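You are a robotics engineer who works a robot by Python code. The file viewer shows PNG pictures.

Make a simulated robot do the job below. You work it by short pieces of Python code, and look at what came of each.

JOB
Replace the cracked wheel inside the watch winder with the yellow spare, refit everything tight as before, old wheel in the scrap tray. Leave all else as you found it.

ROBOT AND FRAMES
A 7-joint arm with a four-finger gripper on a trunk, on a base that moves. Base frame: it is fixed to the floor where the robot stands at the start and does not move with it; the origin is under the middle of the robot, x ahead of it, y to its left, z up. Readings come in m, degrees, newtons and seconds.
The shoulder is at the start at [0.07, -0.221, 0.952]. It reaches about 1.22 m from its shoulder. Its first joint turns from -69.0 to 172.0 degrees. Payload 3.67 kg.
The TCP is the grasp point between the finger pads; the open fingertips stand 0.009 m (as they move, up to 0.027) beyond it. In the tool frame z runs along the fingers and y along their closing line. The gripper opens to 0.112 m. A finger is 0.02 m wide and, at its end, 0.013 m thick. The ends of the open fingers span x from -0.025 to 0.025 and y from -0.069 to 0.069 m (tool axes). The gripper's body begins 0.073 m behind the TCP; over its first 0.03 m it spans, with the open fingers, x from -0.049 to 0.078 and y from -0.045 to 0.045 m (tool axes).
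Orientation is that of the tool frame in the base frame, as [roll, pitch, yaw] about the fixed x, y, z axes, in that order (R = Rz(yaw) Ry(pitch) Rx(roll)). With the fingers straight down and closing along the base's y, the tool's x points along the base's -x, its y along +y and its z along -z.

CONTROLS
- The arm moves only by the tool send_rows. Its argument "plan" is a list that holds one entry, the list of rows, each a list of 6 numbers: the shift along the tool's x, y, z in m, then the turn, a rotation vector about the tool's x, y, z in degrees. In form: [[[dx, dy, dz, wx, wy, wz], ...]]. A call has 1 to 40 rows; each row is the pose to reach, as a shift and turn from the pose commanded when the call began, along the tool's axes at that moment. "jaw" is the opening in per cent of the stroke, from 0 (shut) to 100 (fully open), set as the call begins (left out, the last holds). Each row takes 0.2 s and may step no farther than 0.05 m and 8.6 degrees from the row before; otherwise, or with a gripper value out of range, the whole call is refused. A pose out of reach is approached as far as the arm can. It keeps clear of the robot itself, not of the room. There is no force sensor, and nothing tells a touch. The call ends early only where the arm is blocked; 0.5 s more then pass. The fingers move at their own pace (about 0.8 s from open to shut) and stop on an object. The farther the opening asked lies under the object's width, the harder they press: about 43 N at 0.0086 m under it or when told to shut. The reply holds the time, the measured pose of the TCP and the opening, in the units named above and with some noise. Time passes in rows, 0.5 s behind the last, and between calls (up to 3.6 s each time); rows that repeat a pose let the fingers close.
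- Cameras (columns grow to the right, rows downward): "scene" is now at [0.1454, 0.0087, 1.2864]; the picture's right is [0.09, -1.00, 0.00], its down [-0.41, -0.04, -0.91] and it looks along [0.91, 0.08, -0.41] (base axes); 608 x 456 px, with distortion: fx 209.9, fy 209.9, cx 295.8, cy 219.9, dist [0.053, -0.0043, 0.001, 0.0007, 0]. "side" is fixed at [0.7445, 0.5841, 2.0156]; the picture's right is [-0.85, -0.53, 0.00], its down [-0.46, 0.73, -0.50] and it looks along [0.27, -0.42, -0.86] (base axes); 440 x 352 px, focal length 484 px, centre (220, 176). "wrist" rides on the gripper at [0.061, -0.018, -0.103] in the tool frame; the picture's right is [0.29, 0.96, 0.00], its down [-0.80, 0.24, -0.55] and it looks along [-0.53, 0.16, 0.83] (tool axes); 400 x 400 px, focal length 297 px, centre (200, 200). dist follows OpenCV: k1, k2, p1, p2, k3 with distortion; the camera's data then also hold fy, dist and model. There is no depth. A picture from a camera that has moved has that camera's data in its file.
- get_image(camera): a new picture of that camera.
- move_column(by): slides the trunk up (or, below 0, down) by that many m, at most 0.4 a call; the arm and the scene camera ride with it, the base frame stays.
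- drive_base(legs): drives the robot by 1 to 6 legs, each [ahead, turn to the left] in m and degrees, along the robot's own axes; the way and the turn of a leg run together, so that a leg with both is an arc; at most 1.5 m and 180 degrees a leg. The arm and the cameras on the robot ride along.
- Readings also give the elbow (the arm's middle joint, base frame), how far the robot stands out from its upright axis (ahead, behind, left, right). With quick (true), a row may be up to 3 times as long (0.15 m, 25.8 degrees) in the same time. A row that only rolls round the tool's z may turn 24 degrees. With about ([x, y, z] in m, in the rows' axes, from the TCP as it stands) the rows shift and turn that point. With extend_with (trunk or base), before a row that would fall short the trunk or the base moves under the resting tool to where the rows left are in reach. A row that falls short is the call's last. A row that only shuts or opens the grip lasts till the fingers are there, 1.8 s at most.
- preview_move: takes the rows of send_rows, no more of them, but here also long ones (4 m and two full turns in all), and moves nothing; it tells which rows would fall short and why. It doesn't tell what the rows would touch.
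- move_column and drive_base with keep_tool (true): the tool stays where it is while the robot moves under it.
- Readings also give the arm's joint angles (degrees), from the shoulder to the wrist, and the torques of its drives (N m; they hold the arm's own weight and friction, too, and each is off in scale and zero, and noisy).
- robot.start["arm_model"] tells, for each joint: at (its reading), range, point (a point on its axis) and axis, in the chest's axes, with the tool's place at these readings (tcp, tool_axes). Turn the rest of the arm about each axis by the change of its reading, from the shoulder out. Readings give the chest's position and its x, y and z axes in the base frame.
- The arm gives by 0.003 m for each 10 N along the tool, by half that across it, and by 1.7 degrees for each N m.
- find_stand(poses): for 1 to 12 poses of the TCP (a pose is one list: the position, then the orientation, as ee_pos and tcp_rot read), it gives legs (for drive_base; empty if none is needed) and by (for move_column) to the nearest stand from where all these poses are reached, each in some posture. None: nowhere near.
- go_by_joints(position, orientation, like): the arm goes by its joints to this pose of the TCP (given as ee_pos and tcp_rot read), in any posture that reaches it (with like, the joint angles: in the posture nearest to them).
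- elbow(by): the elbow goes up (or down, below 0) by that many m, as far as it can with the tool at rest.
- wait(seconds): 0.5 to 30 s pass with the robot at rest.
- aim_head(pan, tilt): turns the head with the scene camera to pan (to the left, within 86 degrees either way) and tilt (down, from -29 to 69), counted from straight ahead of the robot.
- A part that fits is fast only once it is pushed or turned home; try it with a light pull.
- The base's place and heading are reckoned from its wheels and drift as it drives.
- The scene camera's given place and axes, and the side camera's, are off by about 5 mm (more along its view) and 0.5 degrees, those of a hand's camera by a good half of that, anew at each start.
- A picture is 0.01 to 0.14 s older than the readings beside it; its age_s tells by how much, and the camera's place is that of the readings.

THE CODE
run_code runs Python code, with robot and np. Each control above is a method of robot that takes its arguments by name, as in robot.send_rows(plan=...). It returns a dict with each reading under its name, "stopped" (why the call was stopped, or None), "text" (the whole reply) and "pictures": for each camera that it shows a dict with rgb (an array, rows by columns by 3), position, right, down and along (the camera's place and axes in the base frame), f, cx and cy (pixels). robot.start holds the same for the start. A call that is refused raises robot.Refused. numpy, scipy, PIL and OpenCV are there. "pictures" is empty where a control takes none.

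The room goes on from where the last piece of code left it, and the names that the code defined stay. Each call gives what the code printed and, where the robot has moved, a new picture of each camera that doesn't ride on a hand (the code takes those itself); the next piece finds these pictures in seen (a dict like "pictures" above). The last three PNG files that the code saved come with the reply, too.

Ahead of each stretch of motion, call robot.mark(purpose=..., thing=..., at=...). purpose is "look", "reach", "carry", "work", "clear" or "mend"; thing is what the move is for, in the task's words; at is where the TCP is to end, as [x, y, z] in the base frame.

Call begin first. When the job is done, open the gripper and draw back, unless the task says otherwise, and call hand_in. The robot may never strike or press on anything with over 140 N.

Request:
begin()

```text
The code runs in /workdir/runs/start0.
t: 0.0
ee_pos: [0.308, 0.4408, 1.1123]
tcp_rot: [179.9, -0.1, 179.9]
gripper_width: 0.1118
joint angles: [124.0, -20.8, 111.3, 82.3, 120.7, 100.5, -67.8]
joint torques: [28.52, 20.44, 17.0, -7.74, 0.16, -0.39, 0.08]
elbow: [0.4533, -0.0053, 1.228]
trunk travel left (down, up): [-0.4, 0.44]
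robot x, y, heading: [-0.0008, 0.0015, 0.0]
stands out: [0.549, 0.28, 0.519, 0.308]
chest position: [-0.0009, 0.0007, 0.9516]
chest axes: [[1.0, 0.0, -0.0001], [0.0, 1.0, -0.0001], [0.0001, 0.0001, 1.0]]
head pan, tilt: [5.2, 24.2]
at 0 s; pictures: scene, side
```

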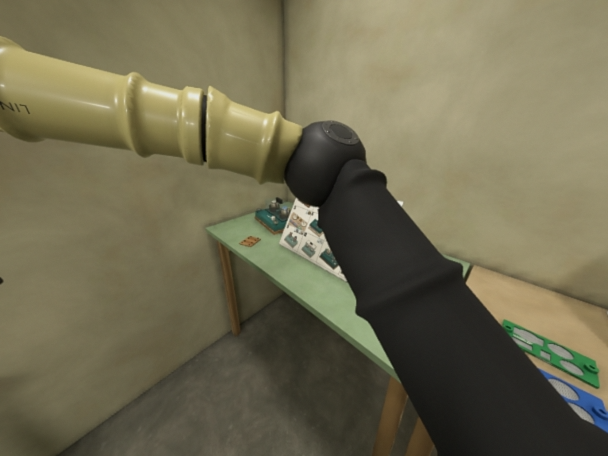

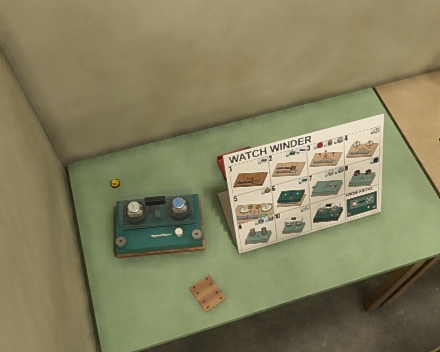

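```python
from PIL import Image
import cv2, json
print(robot.start.keys())
print(robot.start['arm_model'])
for k,v in robot.start['pictures'].items():
    print(k,{a:b for a,b in v.items() if a!='rgb'})
def save(rgb,name,box=None,s=1):
    im=Image.fromarray(rgb)
    if box: im=im.crop(box)
    im=im.resize((int(im.width*s),int(im.height*s)),Image.LANCZOS)
    im.save(name)
sd=robot.start['pictures']['side']['rgb']
save(sd,'a.png',(210,100,400,265),6)
save(sd,'b.png',(90,160,240,320),6)
w=robot.get_image(camera='wrist')
print(w['text'])
save(w['pictures']['wrist']['rgb'],'c.png',None,2)
```

```text
dict_keys(['stopped', 'text', 't', 'ee_pos', 'tcp_rot', 'gripper_width', 'joint angles', 'joint torques', 'elbow', 'trunk travel left (down, up)', 'robot x, y, heading', 'stands out', 'chest position', 'chest axes', 'head pan, tilt', 'pictures', 'arm_model'])
{'at': [124.03, -20.8, 111.26, 82.33, 120.72, 100.54, -67.84], 'range': [[-66.0, 170.0], [-23.0, 147.0], [-147.0, 147.0], [2.0, 144.0], [-164.0, 164.0], [-115.0, 115.0], [-172.0, 172.0]], 'point': [[0.0699, -0.1362, 0.0001], [0.0699, -0.2215, 0.0001], [0.1907, -0.1661, 0.0817], [0.4552, -0.005, 0.2764], [0.4289, 0.1435, 0.323], [0.3082, 0.4408, 0.3831], [0.3082, 0.4408, 0.3281]], 'axis': [[0.0, -1.0, -0.0001], [0.5597, 0.0001, -0.8287], [0.7747, 0.3551, 0.5232], [-0.4149, -0.339, 0.8444], [-0.3697, 0.9107, 0.1841], [-0.9267, -0.3759, -0.0012], [0.0007, 0.0015, -1.0]], 'slides': [False, False, False, False, False, False, False], 'tcp': [0.3083, 0.4411, 0.1616], 'tool_axes': [[-1.0, 0.0015, -0.0007], [0.0015, 1.0, 0.0015], [0.0007, 0.0015, -1.0]]}
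scene {'position': array([0.1454, 0.0087, 1.2864]), 'right': array([ 9.040e-02, -9.959e-01,  1.000e-04]), 'down': array([-0.408 , -0.0371, -0.9122]), 'along': array([ 0.9085,  0.0824, -0.4097]), 'f': 209.9, 'cx': 295.8, 'cy': 219.9, 'fy': 209.9, 'dist': array([ 0.053 , -0.0043,  0.001 ,  0.0007,  0.    ]), 'model': 'radial', 'age_s': 0.032}
wrist {'position': array([0.2459, 0.4217, 1.2171]), 'right': array([-0.2857,  0.9583,  0.0013]), 'down': array([0.7971, 0.2369, 0.5553]), 'along': array([ 0.5319,  0.1597, -0.8317]), 'f': 297.1, 'cx': 200.0, 'cy': 200.0, 'age_s': 0.042}
side {'position': array([0.7445, 0.5841, 2.0156]), 'right': array([-0.8459, -0.5334,  0.    ]), 'down': array([-0.4614,  0.7317, -0.5018]), 'along': array([ 0.2676, -0.4244, -0.865 ]), 'f': 483.6, 'cx': 220.0, 'cy': 176.0, 'age_s': 0.067}
taken
at 0 s; pictures: a.png, b.png, c.png
```

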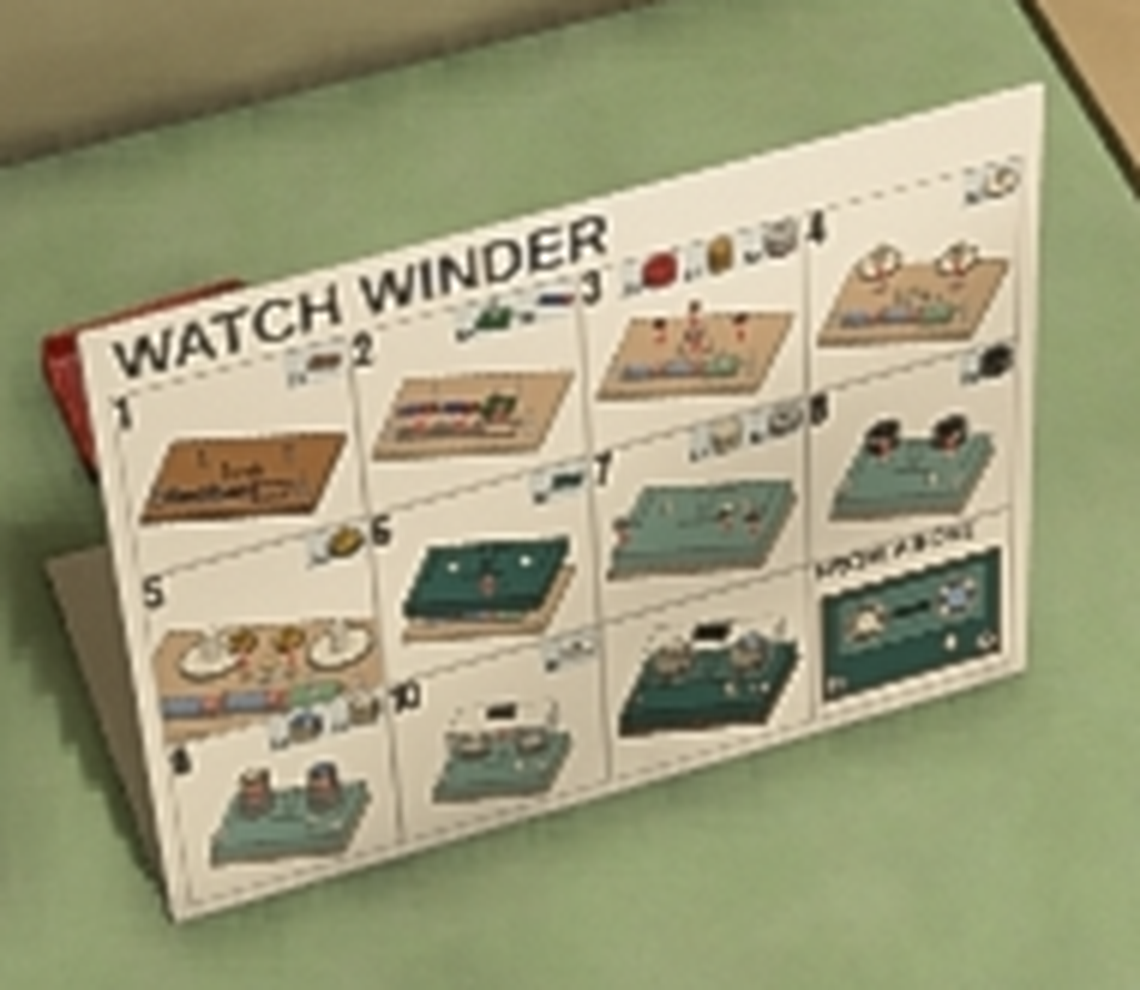

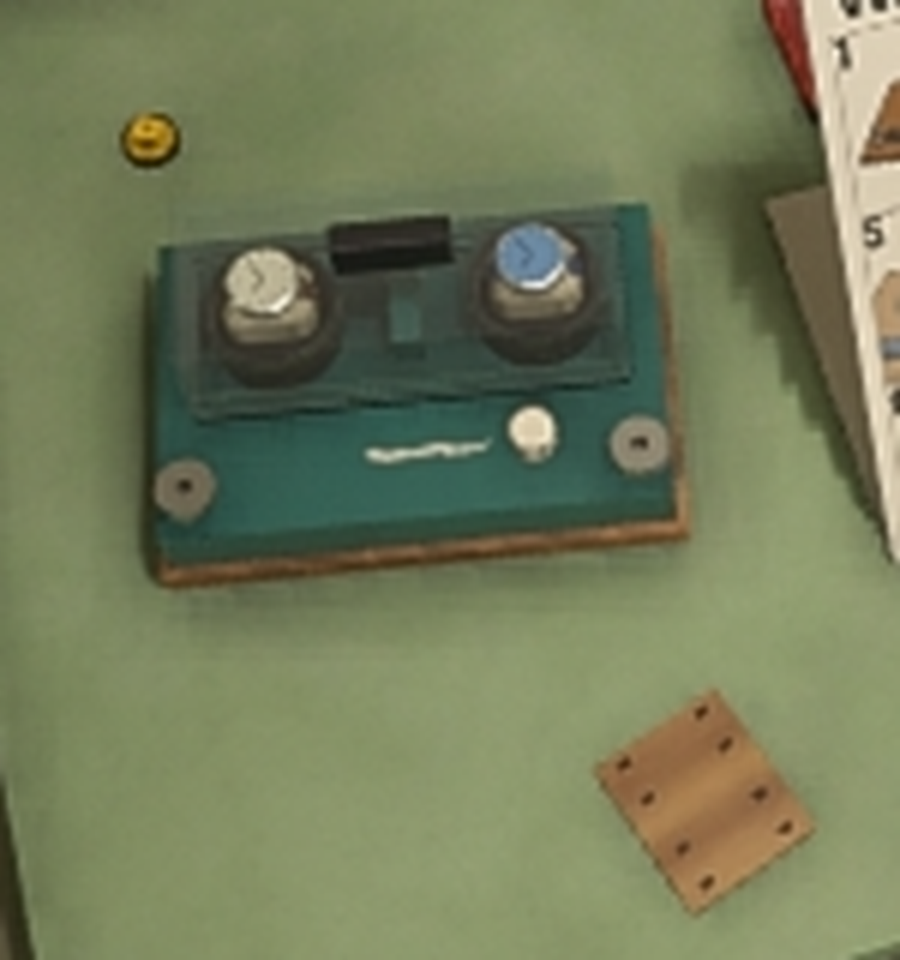

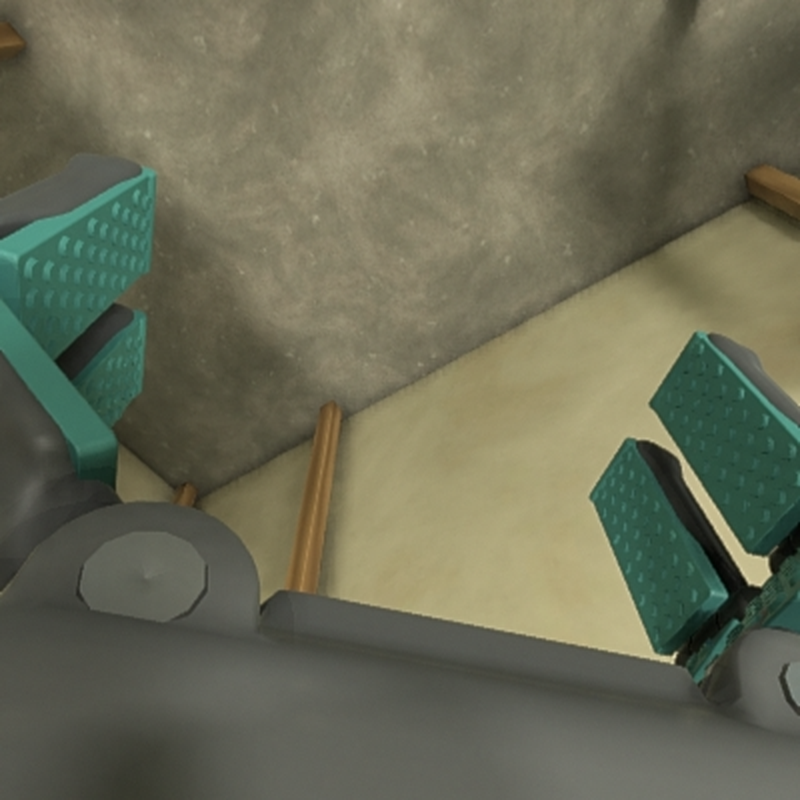

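```python
from scipy.spatial.transform import Rotation as Rot
np.set_printoptions(precision=4,suppress=True,linewidth=150)
def ray(c,u,v):
    if 'dist' in c:
        K=np.array([[c['f'],0,c['cx']],[0,c.get('fy',c['f']),c['cy']],[0,0,1]])
        p=cv2.undistortPoints(np.array([[[u,v]]],float),K,np.array(c['dist']))[0,0]
    else: p=[(u-c['cx'])/c['f'],(v-c['cy'])/c['f']]
    d=np.array(c['along'])+p[0]*np.array(c['right'])+p[1]*np.array(c['down'])
    return np.array(c['position']),d/np.linalg.norm(d)
def onz(c,u,v,z):
    o,d=ray(c,u,v); return o+d*(z-o[2])/d[2]
def tri(*obs):
    A=np.zeros((3,3));b=np.zeros(3);rs=[]
    for c,u,v in obs:
        o,d=ray(c,u,v);M=np.eye(3)-np.outer(d,d);A+=M;b+=M@o;rs.append((o,M))
    p=np.linalg.solve(A,b)
    return p,[round(float(np.linalg.norm(M@(p-o))),4) for o,M in rs]
def proj(c,P):
    P=np.atleast_2d(P)-c['position']
    X=np.stack([P@c['right'],P@c['down'],P@c['along']],1)
    K=np.array([[c['f'],0,c['cx']],[0,c.get('fy',c['f']),c['cy']],[0,0,1]])
    p,_=cv2.projectPoints(X,np.zeros(3),np.zeros(3),K,np.array(c.get('dist',np.zeros(5)),float))
    return p[:,0]
S0=robot.start['pictures']['scene'];D0=robot.start['pictures']['side']
save(S0['rgb'],'a.png',(195,170,375,300),6)
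save(S0['rgb'],'b.png',(400,230,608,456),4)
save(D0['rgb'],'c.png',None,2.5)
print(tri((S0,250,241),(D0,207.5,293.5)))
```

```text
(array([0.9637, 0.2958, 0.8017]), [0.0021, 0.0021])
at 0 s; pictures: a.png, b.png, c.png
```

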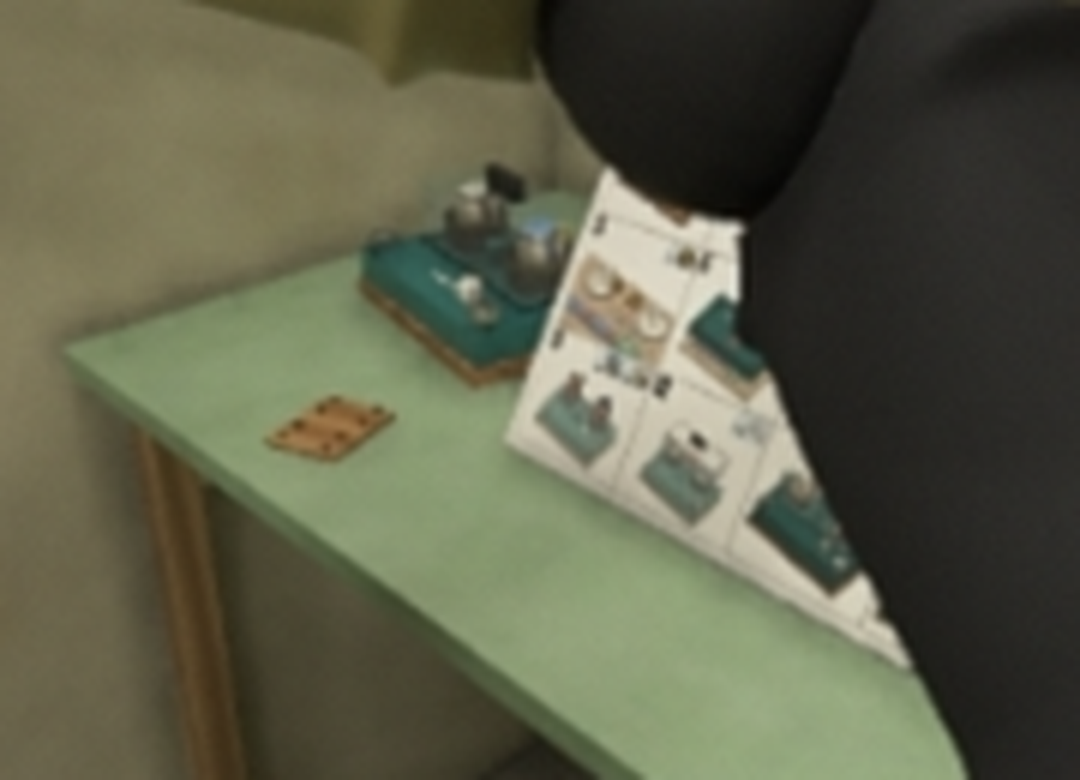

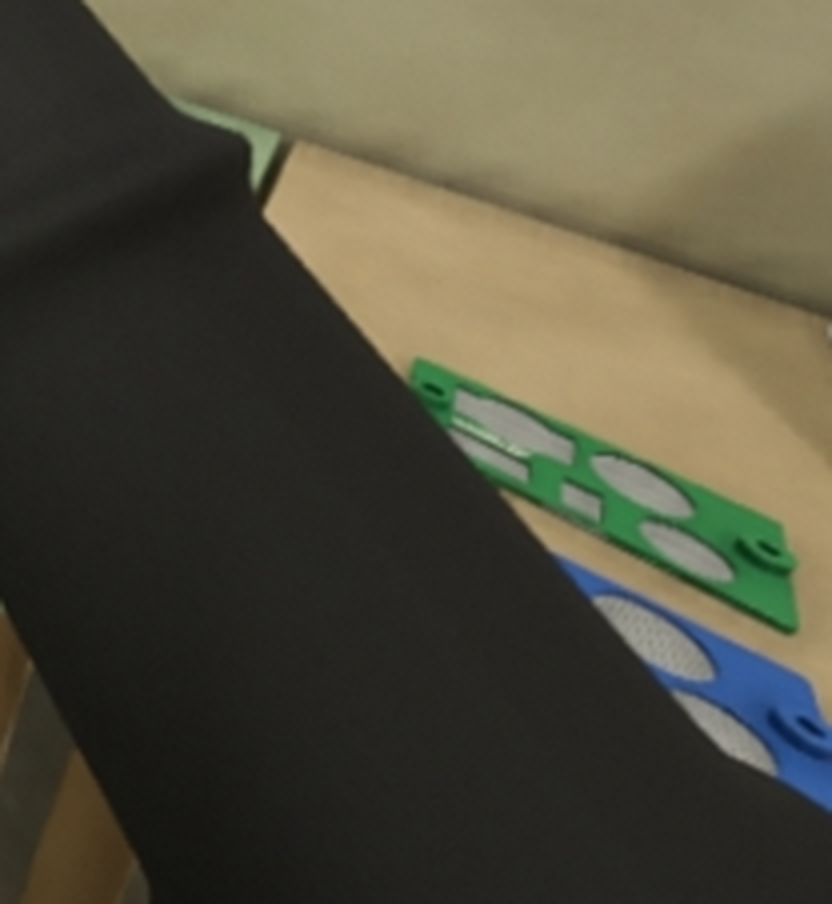

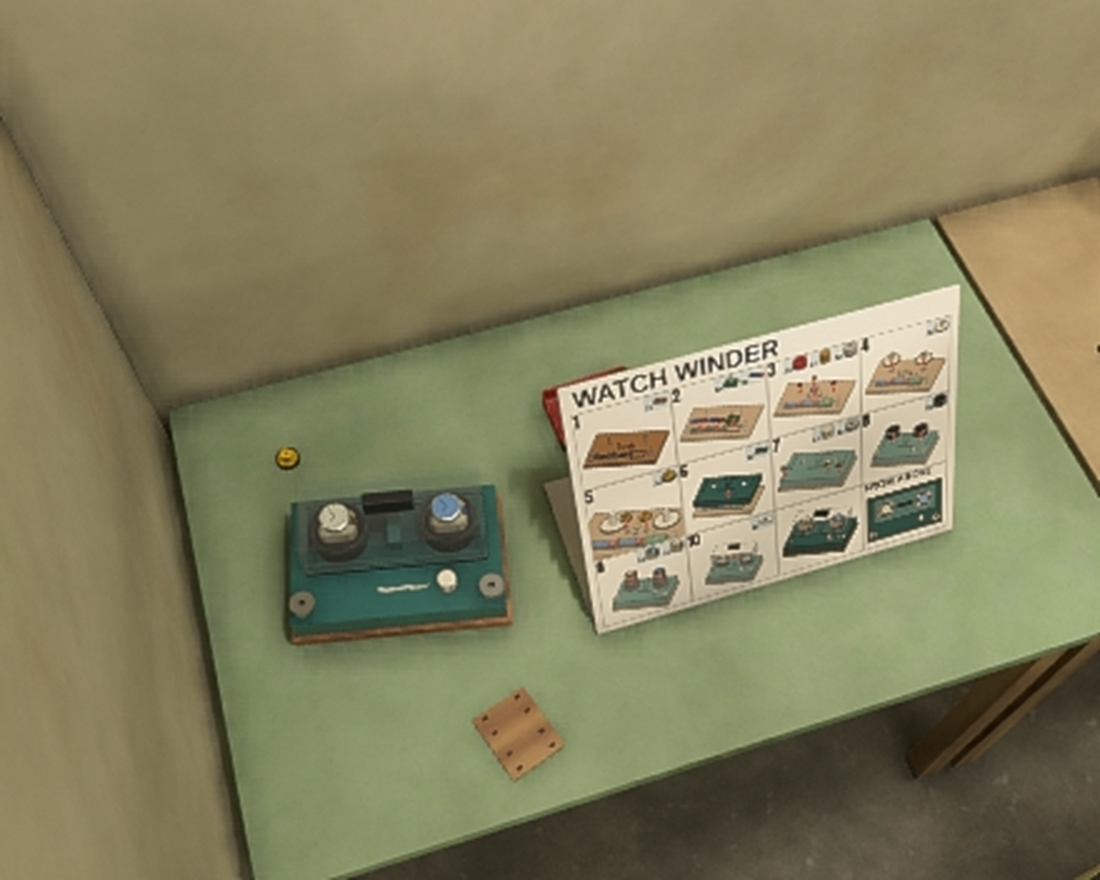

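```python
zt=0.80
for n,(u,v) in dict(farL=(170,412),farR=(932,220),nearL_edge=(252,878),front1=(335,878),front2=(1098,633),rightedge=(1098,497),wFL=(292,643),wFR=(513,624),yel=(287,458),shL=(597,633),shR=(953,529),shB=(545,483),plate=(519,733)).items():
    print(n,onz(D0,u/2.5,v/2.5,zt))
print('scene corner',onz(S0,195+65/6,170+348/6,zt))
print('wFR',tri((S0,195+478/6,170+386/6),(D0,513/2.5,624/2.5)))
print('wFL',tri((S0,195+360/6,170+291/6),(D0,292/2.5,643/2.5)))
print('shL',tri((S0,195+505/6,170+441/6),(D0,597/2.5,633/2.5)))
print('shTL',tri((S0,195+608/6,170+168/6),(D0,557/2.5,388/2.5)))
print('handle',tri((S0,195+505/6,170+172/6),(D0,388/2.5,496/2.5)))
print('knob',tri((S0,195+469/6,170+284/6),(D0,447/2.5,578/2.5)))
print('blue',tri((S0,195+538/6,170+225/6),(D0,445/2.5,505/2.5)))
print('white',tri((S0,195+472/6,170+188/6),(D0,334/2.5,516/2.5)))
```

```text
farL [1.5196 0.1942 0.8   ]
farR [ 0.8769 -0.5567  0.8   ]
nearL_edge [1.1033 0.5518 0.8   ]
front1 [1.0358 0.5092 0.8   ]
front2 [ 0.5008 -0.1225  0.8   ]
rightedge [ 0.5563 -0.28    0.8   ]
wFL [1.2191 0.3437 0.8   ]
wFR [1.0328 0.2009 0.8   ]
yel [1.3642 0.1696 0.8   ]
shL [0.9517 0.1618 0.8   ]
shR [ 0.6794 -0.1549  0.8   ]
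shB [1.0952 0.0386 0.8   ]
plate [0.9632 0.2965 0.8   ]
scene corner [1.0806 0.5604 0.8   ]
wFR (array([1.0346, 0.1969, 0.8017]), [0.0048, 0.0048])
wFL (array([1.22  , 0.3422, 0.8002]), [0.0017, 0.0017])
shL (array([0.9526, 0.1595, 0.8015]), [0.0028, 0.0028])
shTL (array([1.0722, 0.0646, 0.9986]), [0.0308, 0.0308])
handle (array([1.1832, 0.1931, 0.9353]), [0.003, 0.003])
knob (array([1.1044, 0.2125, 0.8623]), [0.0022, 0.0022])
blue (array([1.1402, 0.1587, 0.9033]), [0.003, 0.003])
white (array([1.2286, 0.2313, 0.9042]), [0.0019, 0.0019])
at 0 s; pictures: none, as the robot has not moved
```

```python
AM=robot.start['arm_model']
q0=np.array(AM['at']);PT=np.array(AM['point']);AX=np.array(AM['axis']);AX/=np.linalg.norm(AX,axis=1)[:,None];RG=np.array(AM['range'])
Rt0=np.array(AM['tool_axes']).T;pt0=np.array(AM['tcp'])
def fk(q,full=False):
    R=np.eye(3);t=np.zeros(3);pts=[];axs=[]
    for i in range(7):
        pts.append(R@PT[i]+t);axs.append(R@AX[i])
        Ri=Rot.from_rotvec(AX[i]*np.radians(q[i]-q0[i])).as_matrix()
        t=t+R@(PT[i]-Ri@PT[i]);R=R@Ri
    if full: return R@pt0+t,R@Rt0,np.array(pts),np.array(axs)
    return R@pt0+t,R@Rt0
print(fk(np.zeros(7),True))
O=np.array([1.082,0.563,0]);ea=np.array([0.763,-0.646,0]);ea/=np.linalg.norm(ea);eb=np.array([-ea[1],ea[0],0])
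def T(p): p=np.array(p)-O; return np.array([p@ea,p@eb,p[2]])
def W(a,b,z): return O+a*ea+b*eb+np.array([0,0,z])
for n,(u,v,z) in dict(nutL=(302,603,.855),nutR=(490,584,.855),knob=(447,578,.862),wFL=(292,643,.8),wFR=(513,624,.8),cBL=(292,503,.84),cBR=(495,485,.84),yel=(287,458,.81),red1=(543,390,.83),red2=(622,367,.83),shTL=(557,388,1.06),shTR=(960,285,1.06),farL=(170,412,.8),farR=(932,220,.8),leg=(915,778,0),wall=(0,120,1.5)).items():
    print(n,T(onz(D0,u/2.5,v/2.5,z)))
for z in (1.0,1.03,1.06,1.09): print(z,T(onz(D0,557/2.5,388/2.5,z)),T(onz(D0,960/2.5,285/2.5,z)))
print('wall foot',[T(onz(S0,u,v,0)) for u,v in [(60,452),(150,390),(230,335),(285,295)]])
```

```text
(array([ 0.0699, -0.2213, -1.2213]), array([[-1.    ,  0.0001, -0.0001],
       [ 0.0001,  1.    ,  0.0003],
       [ 0.0001,  0.0003, -1.    ]]), array([[ 0.0699, -0.1362,  0.0001],
       [ 0.0699, -0.2215,  0.0001],
       [ 0.0699, -0.2215, -0.1559],
       [ 0.0334, -0.2213, -0.5198],
       [ 0.0699, -0.2214, -0.6734],
       [ 0.0699, -0.2213, -0.9998],
       [ 0.0699, -0.2214, -1.0548]]), array([[ 0.    , -1.    , -0.0001],
       [-1.    ,  0.    , -0.0001],
       [ 0.    ,  0.0001, -1.    ],
       [-0.0001,  1.    ,  0.0002],
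       [-0.0001,  0.0003, -1.    ],
       [ 0.    , -1.    , -0.0003],
       [-0.0001,  0.0003, -1.    ]]))
nutL [ 0.2626 -0.1028  0.855 ]
nutR [ 0.2247 -0.2932  0.855 ]
knob [ 0.2415 -0.252   0.862 ]
wFL [ 0.2464 -0.0787  0.8   ]
wFR [ 0.1964 -0.3081  0.8   ]
cBL [ 0.388  -0.1148  0.84  ]
cBR [ 0.3427 -0.3322  0.84  ]
yel [ 0.4634 -0.1186  0.81  ]
red1 [ 0.4511 -0.4214  0.83  ]
red2 [ 0.4537 -0.5194  0.83  ]
shTL [ 0.3091 -0.392   1.06  ]
shTR [ 0.3043 -0.808   1.06  ]
farL [0.5723 0.0013 0.8   ]
farR [ 0.567  -0.9871  0.8   ]
leg [ 0.0435 -0.9361  0.    ]
wall [ 0.3159 -0.0513  1.5   ]
1.0 [ 0.3456 -0.4039  1.    ] [ 0.3404 -0.8461  1.    ]
1.03 [ 0.3273 -0.398   1.03  ] [ 0.3223 -0.827   1.03  ]
1.06 [ 0.3091 -0.392   1.06  ] [ 0.3043 -0.808   1.06  ]
1.09 [ 0.2909 -0.386   1.09  ] [ 0.2862 -0.789   1.09  ]
wall foot [array([-0.7277,  0.0127,  0.    ]), array([-0.4177,  0.0002,  0.    ]), array([ 0.0247, -0.0146,  0.    ]), array([ 0.523 , -0.0073,  0.    ])]
at 0 s; pictures: none, as the robot has not moved
```

```python
from scipy.optimize import least_squares
def Rz(d): return Rot.from_euler('z',d,degrees=True).as_matrix()
def Rdown(yaw): # yaw = heading of the tool's -x (the way the hand camera looks)
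    return Rz(yaw)@np.diag([-1.,1,-1])
def ik(p,R,qs,ez=None,wq=0.002):
    def f(q):
        pp,RR,pts,_=fk(q,True)
        r=[(pp-p)*10,Rot.from_matrix(RR@R.T).as_rotvec()*3,np.radians(q-qs)*wq]
        if ez is not None: r.append([(pts[3,2]-ez)*1.0])
        return np.concatenate(r)
    s=least_squares(f,np.clip(qs,RG[:,0]+1,RG[:,1]-1),bounds=(RG[:,0],RG[:,1]))
    pp,RR,pts,_=fk(s.x,True)
    return s.x,np.linalg.norm(pp-p),pts
def test(a,b,h,col,de,tg):
    c=W(a,b,0.9516+col);Rb=Rz(h);qs=np.array([100,20,110,90,100,80,0.])
    print('stand',a,b,h,col,c)
    for (ta,tb,tz,yaw) in tg:
        q,e,pts=ik(Rb.T@(W(ta,tb,tz)-c),Rb.T@Rdown(yaw),qs,de)
        print((ta,tb,tz,yaw),q.round(0),round(e,4),'elbow',T(c+Rb@pts[3]).round(2),'sh',T(c+Rb@pts[1]).round(2))
tg=[(.3,-.21,.85,-52),(.26,-.1,.85,-52),(.08,-.12,.81,-52),(.46,-.12,.81,-52),(.42,-.47,.85,-52),(.3,-.21,1.05,-52)]
test(-.48,-.50,0,0.25,0.15,tg)
test(-.48,-.47,20,0.25,0.15,tg)
test(-.5,-.47,45,0.25,0.15,tg)
```

```text
stand -0.48 -0.5 0 0.25 [0.3926 0.4916 1.2016]
(0.3, -0.21, 0.85, -52) [114.  37.  37.  95. 110.  53. -86.] 0.0 elbow [ 0.21 -0.59  1.35] sh [-0.28 -0.62  1.2 ]
(0.26, -0.1, 0.85, -52) [112.  26.  39.  89. 116.  52. -83.] 0.0 elbow [ 0.2  -0.49  1.35] sh [-0.28 -0.62  1.2 ]
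(0.08, -0.12, 0.81, -52) [111.  23.  42. 109. 100.  47. -55.] 0.0 elbow [ 0.19 -0.46  1.35] sh [-0.28 -0.62  1.2 ]
(0.46, -0.12, 0.81, -52) [ 106.   12.    9.   57.  164.   50. -126.] 0.0005 elbow [ 0.16 -0.38  1.31] sh [-0.28 -0.62  1.2 ]
(0.42, -0.47, 0.85, -52) [ 127.   57.   20.   95.  111.   53. -109.] 0.0 elbow [ 0.19 -0.79  1.35] sh [-0.28 -0.62  1.2 ]
(0.3, -0.21, 1.05, -52) [116.  47.  61.  97. 106.  79. -85.] 0.0 elbow [ 0.21 -0.68  1.35] sh [-0.28 -0.62  1.2 ]
stand -0.48 -0.47 20 0.25 [0.412  0.5145 1.2016]
(0.3, -0.21, 0.85, -52) [139.  65.  10. 108. 101.  54. -82.] 0.0 elbow [ 0.24 -0.6   1.35] sh [-0.25 -0.52  1.2 ]
(0.26, -0.1, 0.85, -52) [125.  55.  26. 104. 104.  53. -75.] 0.0 elbow [ 0.25 -0.49  1.35] sh [-0.25 -0.52  1.2 ]
(0.08, -0.12, 0.81, -52) [121.  50.  27. 122.  88.  48. -46.] 0.0 elbow [ 0.24 -0.44  1.35] sh [-0.25 -0.52  1.2 ]
(0.46, -0.12, 0.81, -52) [ 119.   44.    8.   76.  139.   45. -114.] 0.0 elbow [ 0.23 -0.4   1.35] sh [-0.25 -0.52  1.2 ]
(0.42, -0.47, 0.85, -52) [  13.  110.  131.  102.  105.   53. -112.] 0.0 elbow [ 0.18 -0.78  1.35] sh [-0.25 -0.52  1.2 ]
(0.3, -0.21, 1.05, -52) [158.  72.  17. 110. 105.  79. -84.] 0.0 elbow [ 0.22 -0.68  1.35] sh [-0.25 -0.52  1.2 ]
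stand -0.5 -0.47 45 0.25 [0.3967 0.5274 1.2016]
(0.3, -0.21, 0.85, -52) [ 43. 116. 101. 112.  98.  54. -88.] 0.0 elbow [ 0.2  -0.59  1.35] sh [-0.27 -0.42  1.2 ]
(0.26, -0.1, 0.85, -52) [ 19. 110. 127. 110.  99.  54. -79.] 0.0 elbow [ 0.22 -0.49  1.35] sh [-0.27 -0.42  1.2 ]
(0.08, -0.12, 0.81, -52) [  6. 109. 136. 130.  81.  49. -49.] 0.0 elbow [ 0.22 -0.45  1.35] sh [-0.27 -0.42  1.2 ]
(0.46, -0.12, 0.81, -52) [ -14.  111.  141.   81.  130.   45. -115.] 0.0 elbow [ 0.23 -0.39  1.35] sh [-0.27 -0.42  1.2 ]
(0.42, -0.47, 0.85, -52) [  60.  130.   78.   99.  107.   53. -123.] 0.0 elbow [ 0.12 -0.72  1.35] sh [-0.27 -0.42  1.2 ]
(0.3, -0.21, 1.05, -52) [ 58. 123. 113. 113. 104.  79. -91.] 0.0 elbow [ 0.16 -0.66  1.35] sh [-0.27 -0.42  1.2 ]
at 0 s; pictures: none, as the robot has not moved
```

```python
from scipy.spatial.transform import Slerp
last=robot.start
def Rof(r): return Rot.from_euler('xyz',r['tcp_rot'],degrees=True).as_matrix()
def Ry(d): return Rot.from_euler('y',d,degrees=True).as_matrix()
def Rx(d): return Rot.from_euler('x',d,degrees=True).as_matrix()
def Rtilt(yaw,tilt): return Rz(yaw)@Ry(-tilt)@np.diag([-1.,1,-1])
cmd=[np.array(last['ee_pos']),Rof(last)]
def sync(r):
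    global last
    last=r;cmd[0]=np.array(r['ee_pos']);cmd[1]=Rof(r)
def rep(r):
    R=Rof(r);yaw=np.degrees(np.arctan2(-R[1,0],-R[0,0]))
    print('t',r['t'],'stop',r['stopped'],'p',np.array(r['ee_pos']),'T',T(r['ee_pos']),'yaw %.1f'%yaw,'zax',R[:,2].round(3),'w',r['gripper_width'],'\n  q',r['joint angles'],'elbT',T(r['elbow']).round(2),'chest z',r['chest position'][2],'\n  tq',r['joint torques'])
def mkpath(wps,start=None):
    # wps: (p,R,step m per row[,blend m]); gives poses, one per row
    P=[start[0] if start else cmd[0]]+[np.array(w[0],float) for w in wps];Rs=[start[1] if start else cmd[1]]+[w[1] for w in wps]
    st=[w[2] for w in wps];bl=[(w[3] if len(w)>3 else 0.0) for w in wps]
    n=len(wps);L=[np.linalg.norm(P[i+1]-P[i]) for i in range(n)]
    rv=[Rot.from_matrix(Rs[i+1]@Rs[i].T).as_rotvec() for i in range(n)]
    N=200;pp=[];RR=[];ss=[]
    for i in range(n):
        for k in range(N+(i==n-1)):
            u=k/N;p=P[i]+u*(P[i+1]-P[i])
            for j in (i-1,i):
                if 0<=j<n-1 and bl[j]>0 and L[j]>1e-6 and L[j+1]>1e-6:
                    b=min(bl[j],L[j]/2,L[j+1]/2);s=(u-1)*L[i] if j==i else u*L[i]
                    if abs(s)<b:
                        t=(s+b)/(2*b);A=P[j+1]-b*(P[j+1]-P[j])/L[j];C=P[j+1]+b*(P[j+2]-P[j+1])/L[j+1]
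                        p=(1-t)**2*A+2*t*(1-t)*P[j+1]+t*t*C
            pp.append(p);RR.append(Rot.from_rotvec(rv[i]*u).as_matrix()@Rs[i]);ss.append(i)
    pp=np.array(pp);dt=[]
    for k in range(len(pp)-1):
        i=ss[k];dt.append(max(np.linalg.norm(pp[k+1]-pp[k])/st[i],np.degrees(np.linalg.norm(rv[i]))/N/8.0,1e-9))
    tt=np.r_[0,np.cumsum(dt)];Tt=tt[-1];e=0.5 if Tt>2 else 0
    m=int(np.ceil(Tt+2*e-1e-6));m=max(m,1)
    w=np.ones(m)
    if e: w[0]=w[-1]=0.5
    ts=np.cumsum(w)/w.sum()*Tt;out=[]
    for t in ts:
        k=min(np.searchsorted(tt,t-1e-9),len(pp)-1);k0=max(k-1,0);f=0 if k==k0 else (t-tt[k0])/(tt[k]-tt[k0])
        out.append((pp[k0]+f*(pp[k]-pp[k0]),Rot.from_rotvec(Rot.from_matrix(RR[k]@RR[k0].T).as_rotvec()*f).as_matrix()@RR[k0]))
    return out
def torows(poses):
    return [[float(x) for x in np.r_[cmd[1].T@(p-cmd[0]),Rot.from_matrix(cmd[1].T@R).as_rotvec(degrees=True)]] for p,R in poses]
def send(poses,jaw=None,quiet=False):
    global last
    for i in range(0,len(poses),40):
        ch=poses[i:i+40];kw={} if jaw is None else {'jaw':float(jaw)}
        r=robot.send_rows(plan=[torows(ch)],**kw);last=r
        if r['stopped']:
            print('STOPPED',r['text']);sync(r);break
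        cmd[0],cmd[1]=ch[-1][0].copy(),ch[-1][1].copy()
    if not quiet: rep(r);print('  err mm',(np.array(r['ee_pos'])-cmd[0])*1000)
    return r
def go(wps,jaw=None,quiet=False): return send(mkpath(wps),jaw,quiet)
PIC={}
def shot(name,cam='wrist',s=2.5,fn=None,rot=True):
    r=robot.get_image(camera=cam);c=r['pictures'][cam];PIC[name]=c
    c['tcp']=(np.array(last['ee_pos']),Rof(last))
    save(c['rgb'],(fn or name)+'.png',None,s);return c
robot.mark(purpose='look',thing='watch winder sheet',at=W(0.05,-0.58,1.08).tolist())
r=robot.move_column(by=0.22);sync(r);rep(r)
tg=[(W(0.05,-0.58,1.08),Rtilt(-40.3,20),0.045)]
print(robot.preview_move(plan=[torows(mkpath(tg))])['text'])
```

```text
t 3.3 stop None p [0.3091 0.4415 1.3337] T [-0.5114 -0.5922  1.3337] yaw -0.1 zax [-0.002  0.002 -1.   ] w 0.1118 
  q [124.1, -20.8, 111.3, 82.2, 120.8, 100.6, -67.9] elbT [-0.11 -0.84  1.45] chest z 1.1712 
  tq [28.03, 19.52, 16.93, -7.43, 0.26, -0.35, -0.06]
every row is in reach
at 3 s; pictures: scene, side
```

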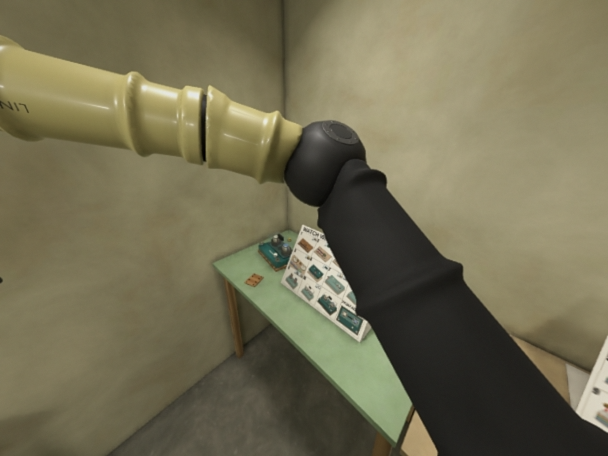

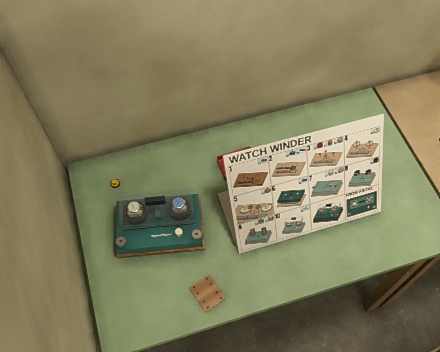

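```python
W0=robot.start['pictures']['wrist']
Rs=Rof(robot.start);ps=np.array(robot.start['ee_pos'])
camR=Rs.T@np.stack([W0['right'],W0['down'],W0['along']],1);camp=Rs.T@(W0['position']-ps)
print(camR,camp)
def wcam(p,R):
    M=R@camR;return dict(position=p+R@camp,right=M[:,0],down=M[:,1],along=M[:,2],f=297.1,cx=200.,cy=200.)
sh=np.array([W(.16,-.39,.8),W(.16,-.81,.8),W(.305,-.81,1.065),W(.305,-.39,1.065)])
for a,b,z,yaw,t in [(0.05,-.58,1.08,-40.3,20),(0.05,-.58,1.08,-50,28),(0.06,-.56,1.06,-55,30),(0.08,-.58,1.05,-52,32)]:
    print(proj(wcam(W(a,b,z),Rtilt(yaw,t)),sh).round(0).tolist())
```

```text
[[ 0.2874 -0.7957 -0.5331]
 [ 0.9578  0.2393  0.1592]
 [ 0.0009 -0.5563  0.831 ]] [ 0.0622 -0.019  -0.1047]
[[332.0, 112.0], [7.0, 8.0], [-88.0, 271.0], [295.0, 341.0]]
[[380.0, 64.0], [33.0, 5.0], [-9.0, 257.0], [340.0, 312.0]]
[[393.0, 45.0], [21.0, 13.0], [-6.0, 267.0], [353.0, 322.0]]
[[423.0, 36.0], [14.0, -22.0], [-17.0, 262.0], [366.0, 326.0]]
at 3 s; pictures: none, as the robot has not moved
```

```python
robot.mark(purpose='look',thing='watch winder sheet',at=W(0.04,-0.58,1.08).tolist())
r=go([(W(0.04,-0.58,1.08),Rtilt(-47,27),0.045)])
c=shot('sheet1')
save(np.ascontiguousarray(c['rgb'][::-1,::-1]),'sheet1.png',None,3.5)
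```

```text
t 6.7 stop None p [0.7388 0.0934 1.0812] T [ 0.0415 -0.5802  1.0812] yaw -47.1 zax [ 0.309 -0.335 -0.89 ] w 0.1118 
  q [119.3, 9.3, 67.1, 96.1, 96.2, 87.4, -52.6] elbT [ 0.12 -0.99  1.41] chest z 1.1718 
  tq [44.92, 5.8, 16.3, -6.48, -0.56, 0.03, 0.06]
  err mm [ 1.0487 -1.0993  1.2   ]
at 7 s; pictures: scene, side, sheet1.png
```

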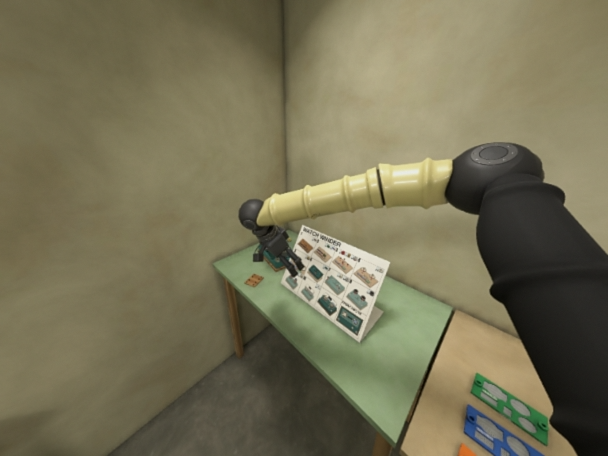

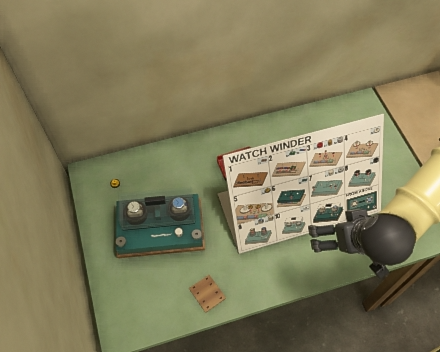

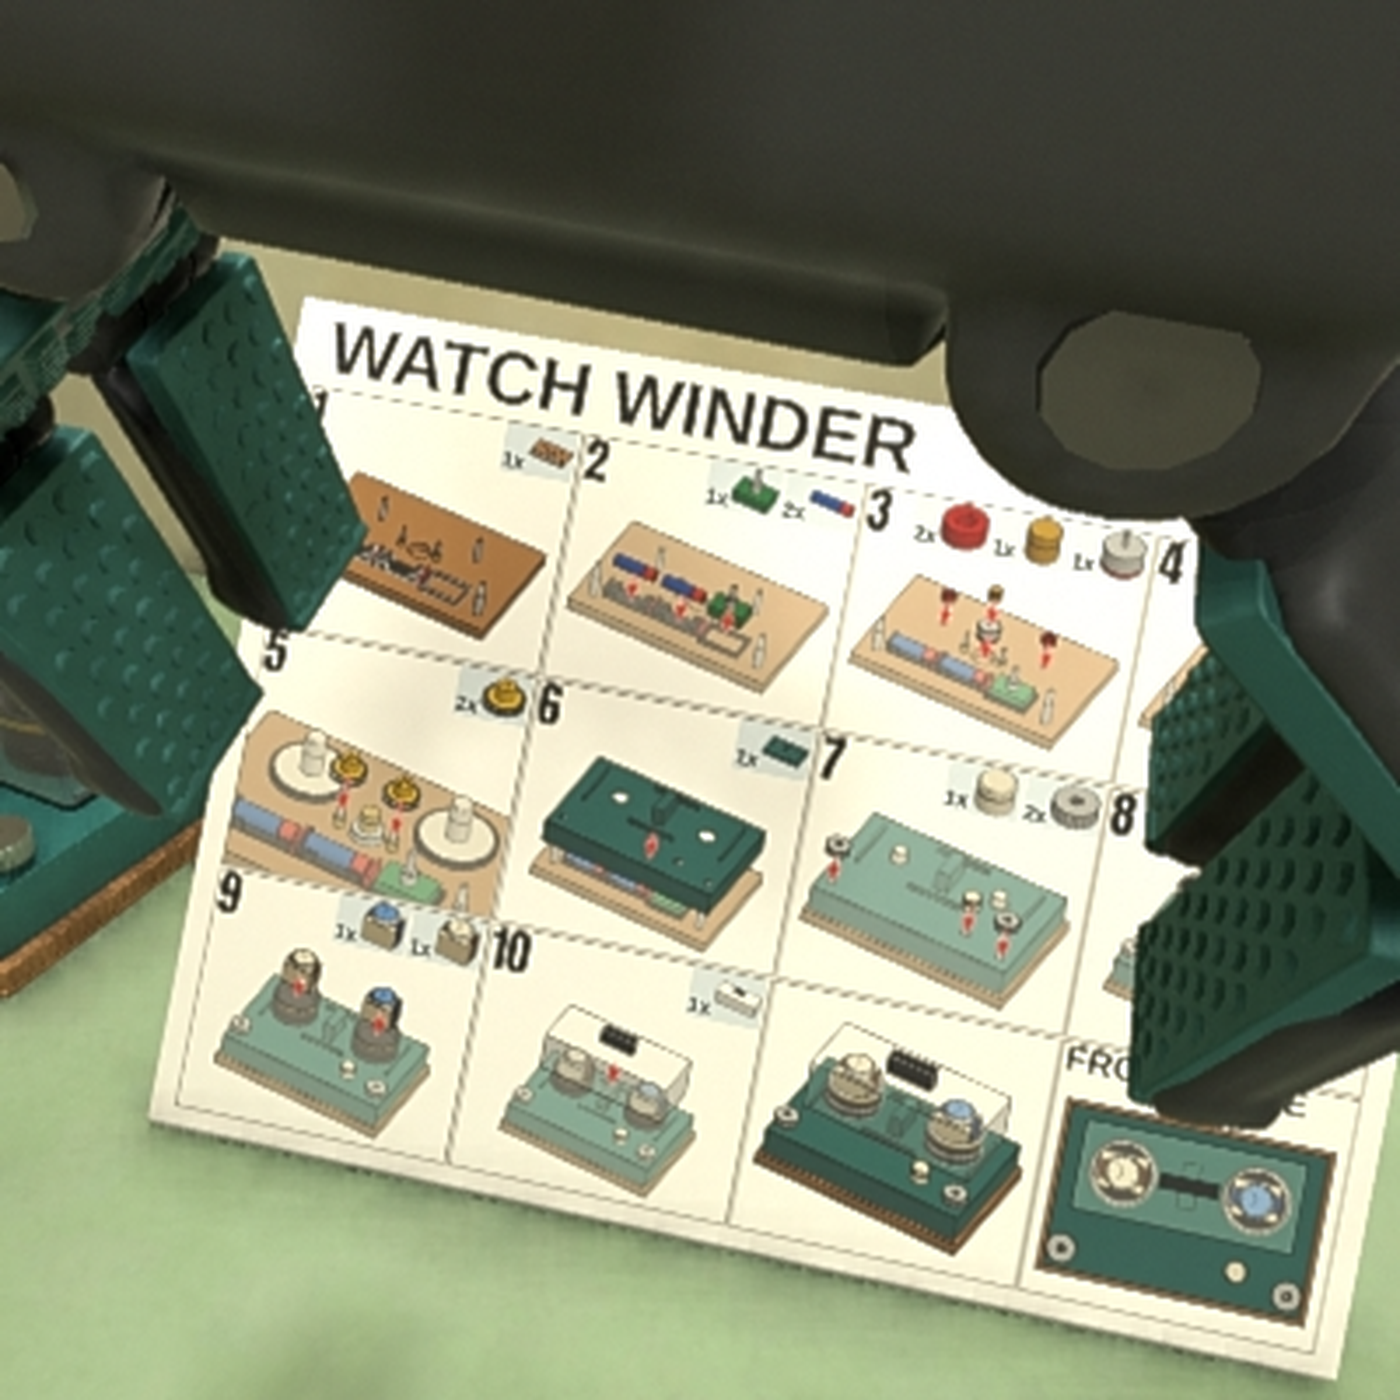

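```python
def avg(name,cam='wrist',n=6):
    cs=[robot.get_image(camera=cam)['pictures'][cam] for i in range(n)]
    c=dict(cs[-1]);c['rgb']=np.mean([x['rgb'].astype(float) for x in cs],0).round().astype(np.uint8)
    for k in ('position','right','down','along'): c[k]=np.mean([x[k] for x in cs],0)
    c['spread']=np.std([x['position'] for x in cs],0)
    M=np.stack([c['right'],c['down'],c['along']],1)
    if cam=='wrist':
        R=M@camR.T;c['tcp']=(c['position']-R@camp,R)
    PIC[name]=c;return c
c=avg('sheet1');print(c['spread'],c['tcp'],last['t'])
f=np.ascontiguousarray(c['rgb'][::-1,::-1])
save(f,'a.png',(55,180,235,280),8)
save(f,'b.png',(220,140,330,295),8)
save(f,'c.png',(200,280,395,390),8)
```

```text
[0. 0. 0.] (array([0.7392, 0.0918, 1.0803]), array([[-0.6076,  0.7325,  0.3068],
       [ 0.6533,  0.6808, -0.3315],
       [-0.4516, -0.001 , -0.8922]])) 6.7
at 7 s; pictures: a.png, b.png, c.png
```

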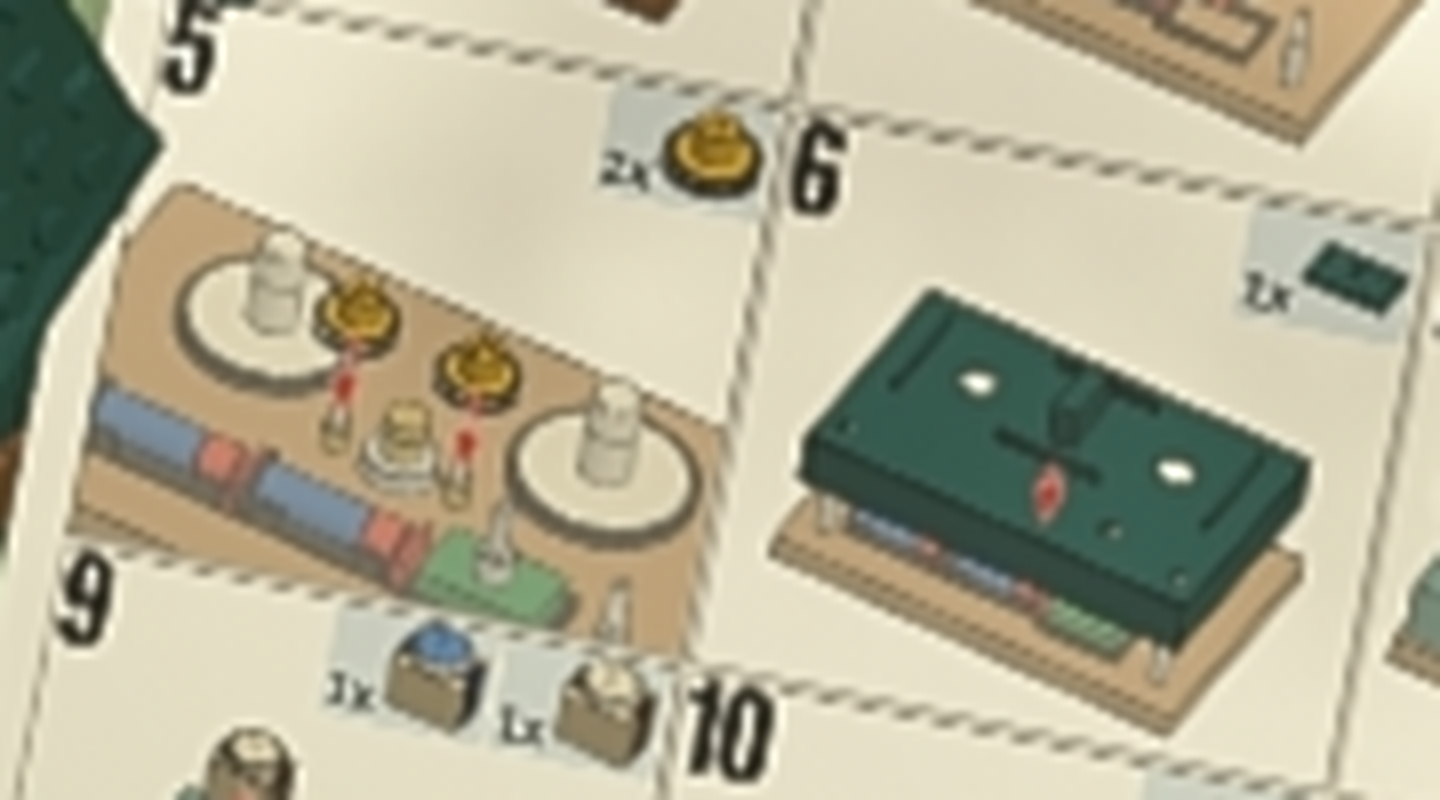

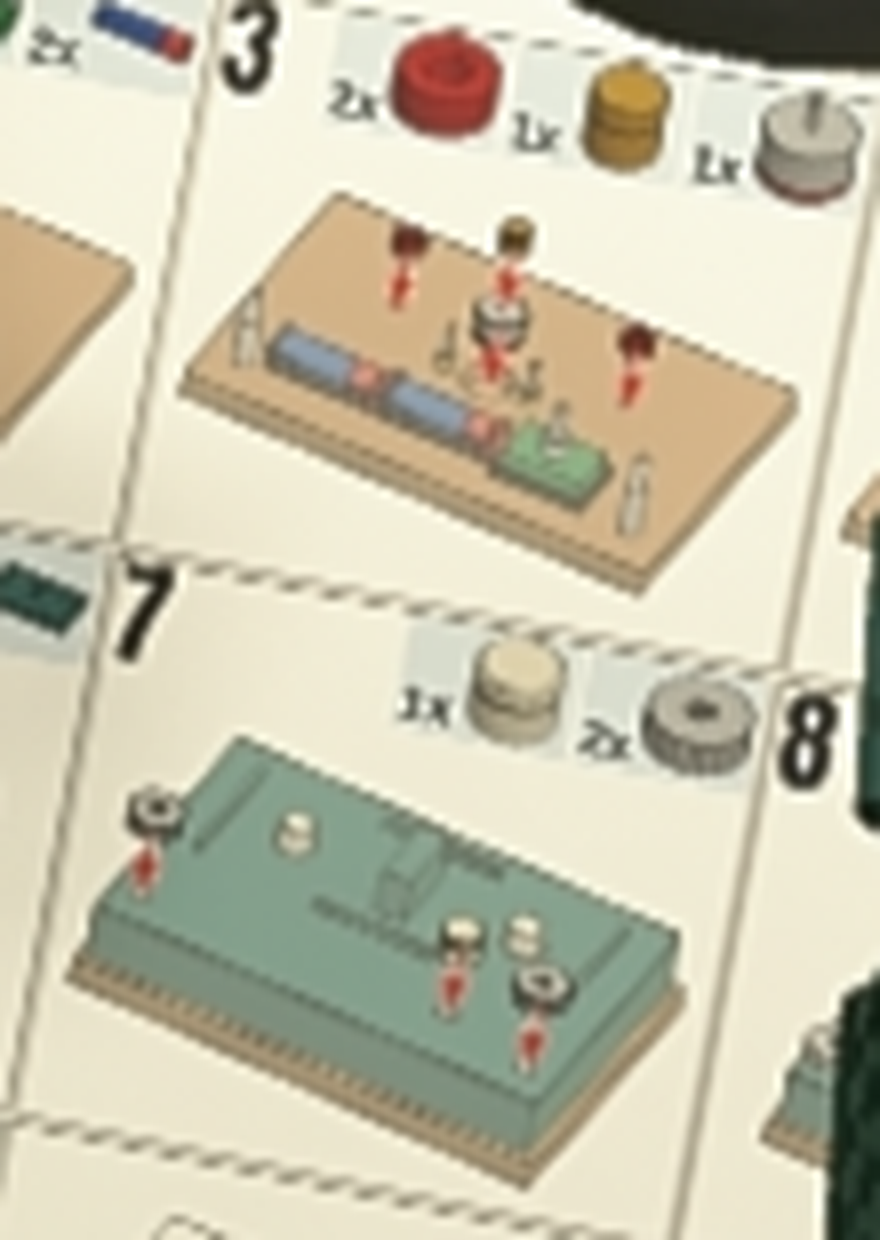

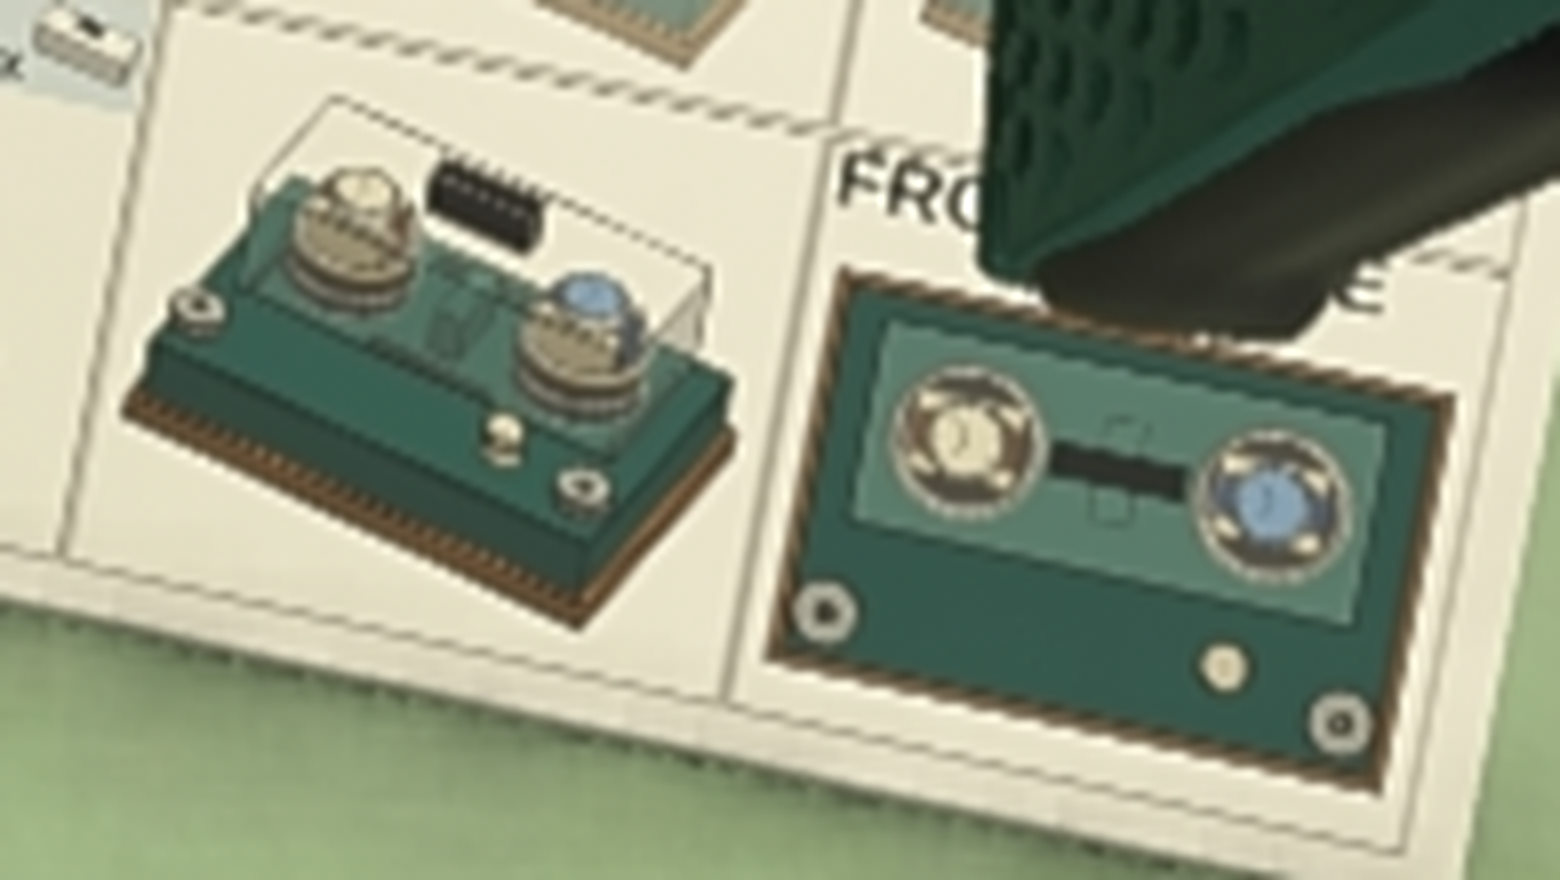

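```python
robot.mark(purpose='reach',thing='watch winder',at=W(-0.05,-0.18,1.08).tolist())
r=robot.drive_base(legs=[[0,62.5]],keep_tool=True);sync(r);rep(r);print(r['robot x, y, heading'],r['stands out'])
```

```text
t 14.3 stop None p [0.7415 0.0705 1.0805] T [ 0.0584 -0.5959  1.0805] yaw -48.6 zax [ 0.302 -0.339 -0.891] w 0.1118 
  q [141.9, 72.6, 44.4, 124.0, 86.5, 107.3, -41.2] elbT [ 0.26 -0.96  1.3 ] chest z 1.1734 
  tq [23.03, -25.07, 17.4, -3.05, -0.17, 0.2, -0.06]
[-0.0012, 0.0028, 47.4] [0.637, 0.28, 0.3, 0.804]
at 14 s; pictures: scene, side
```

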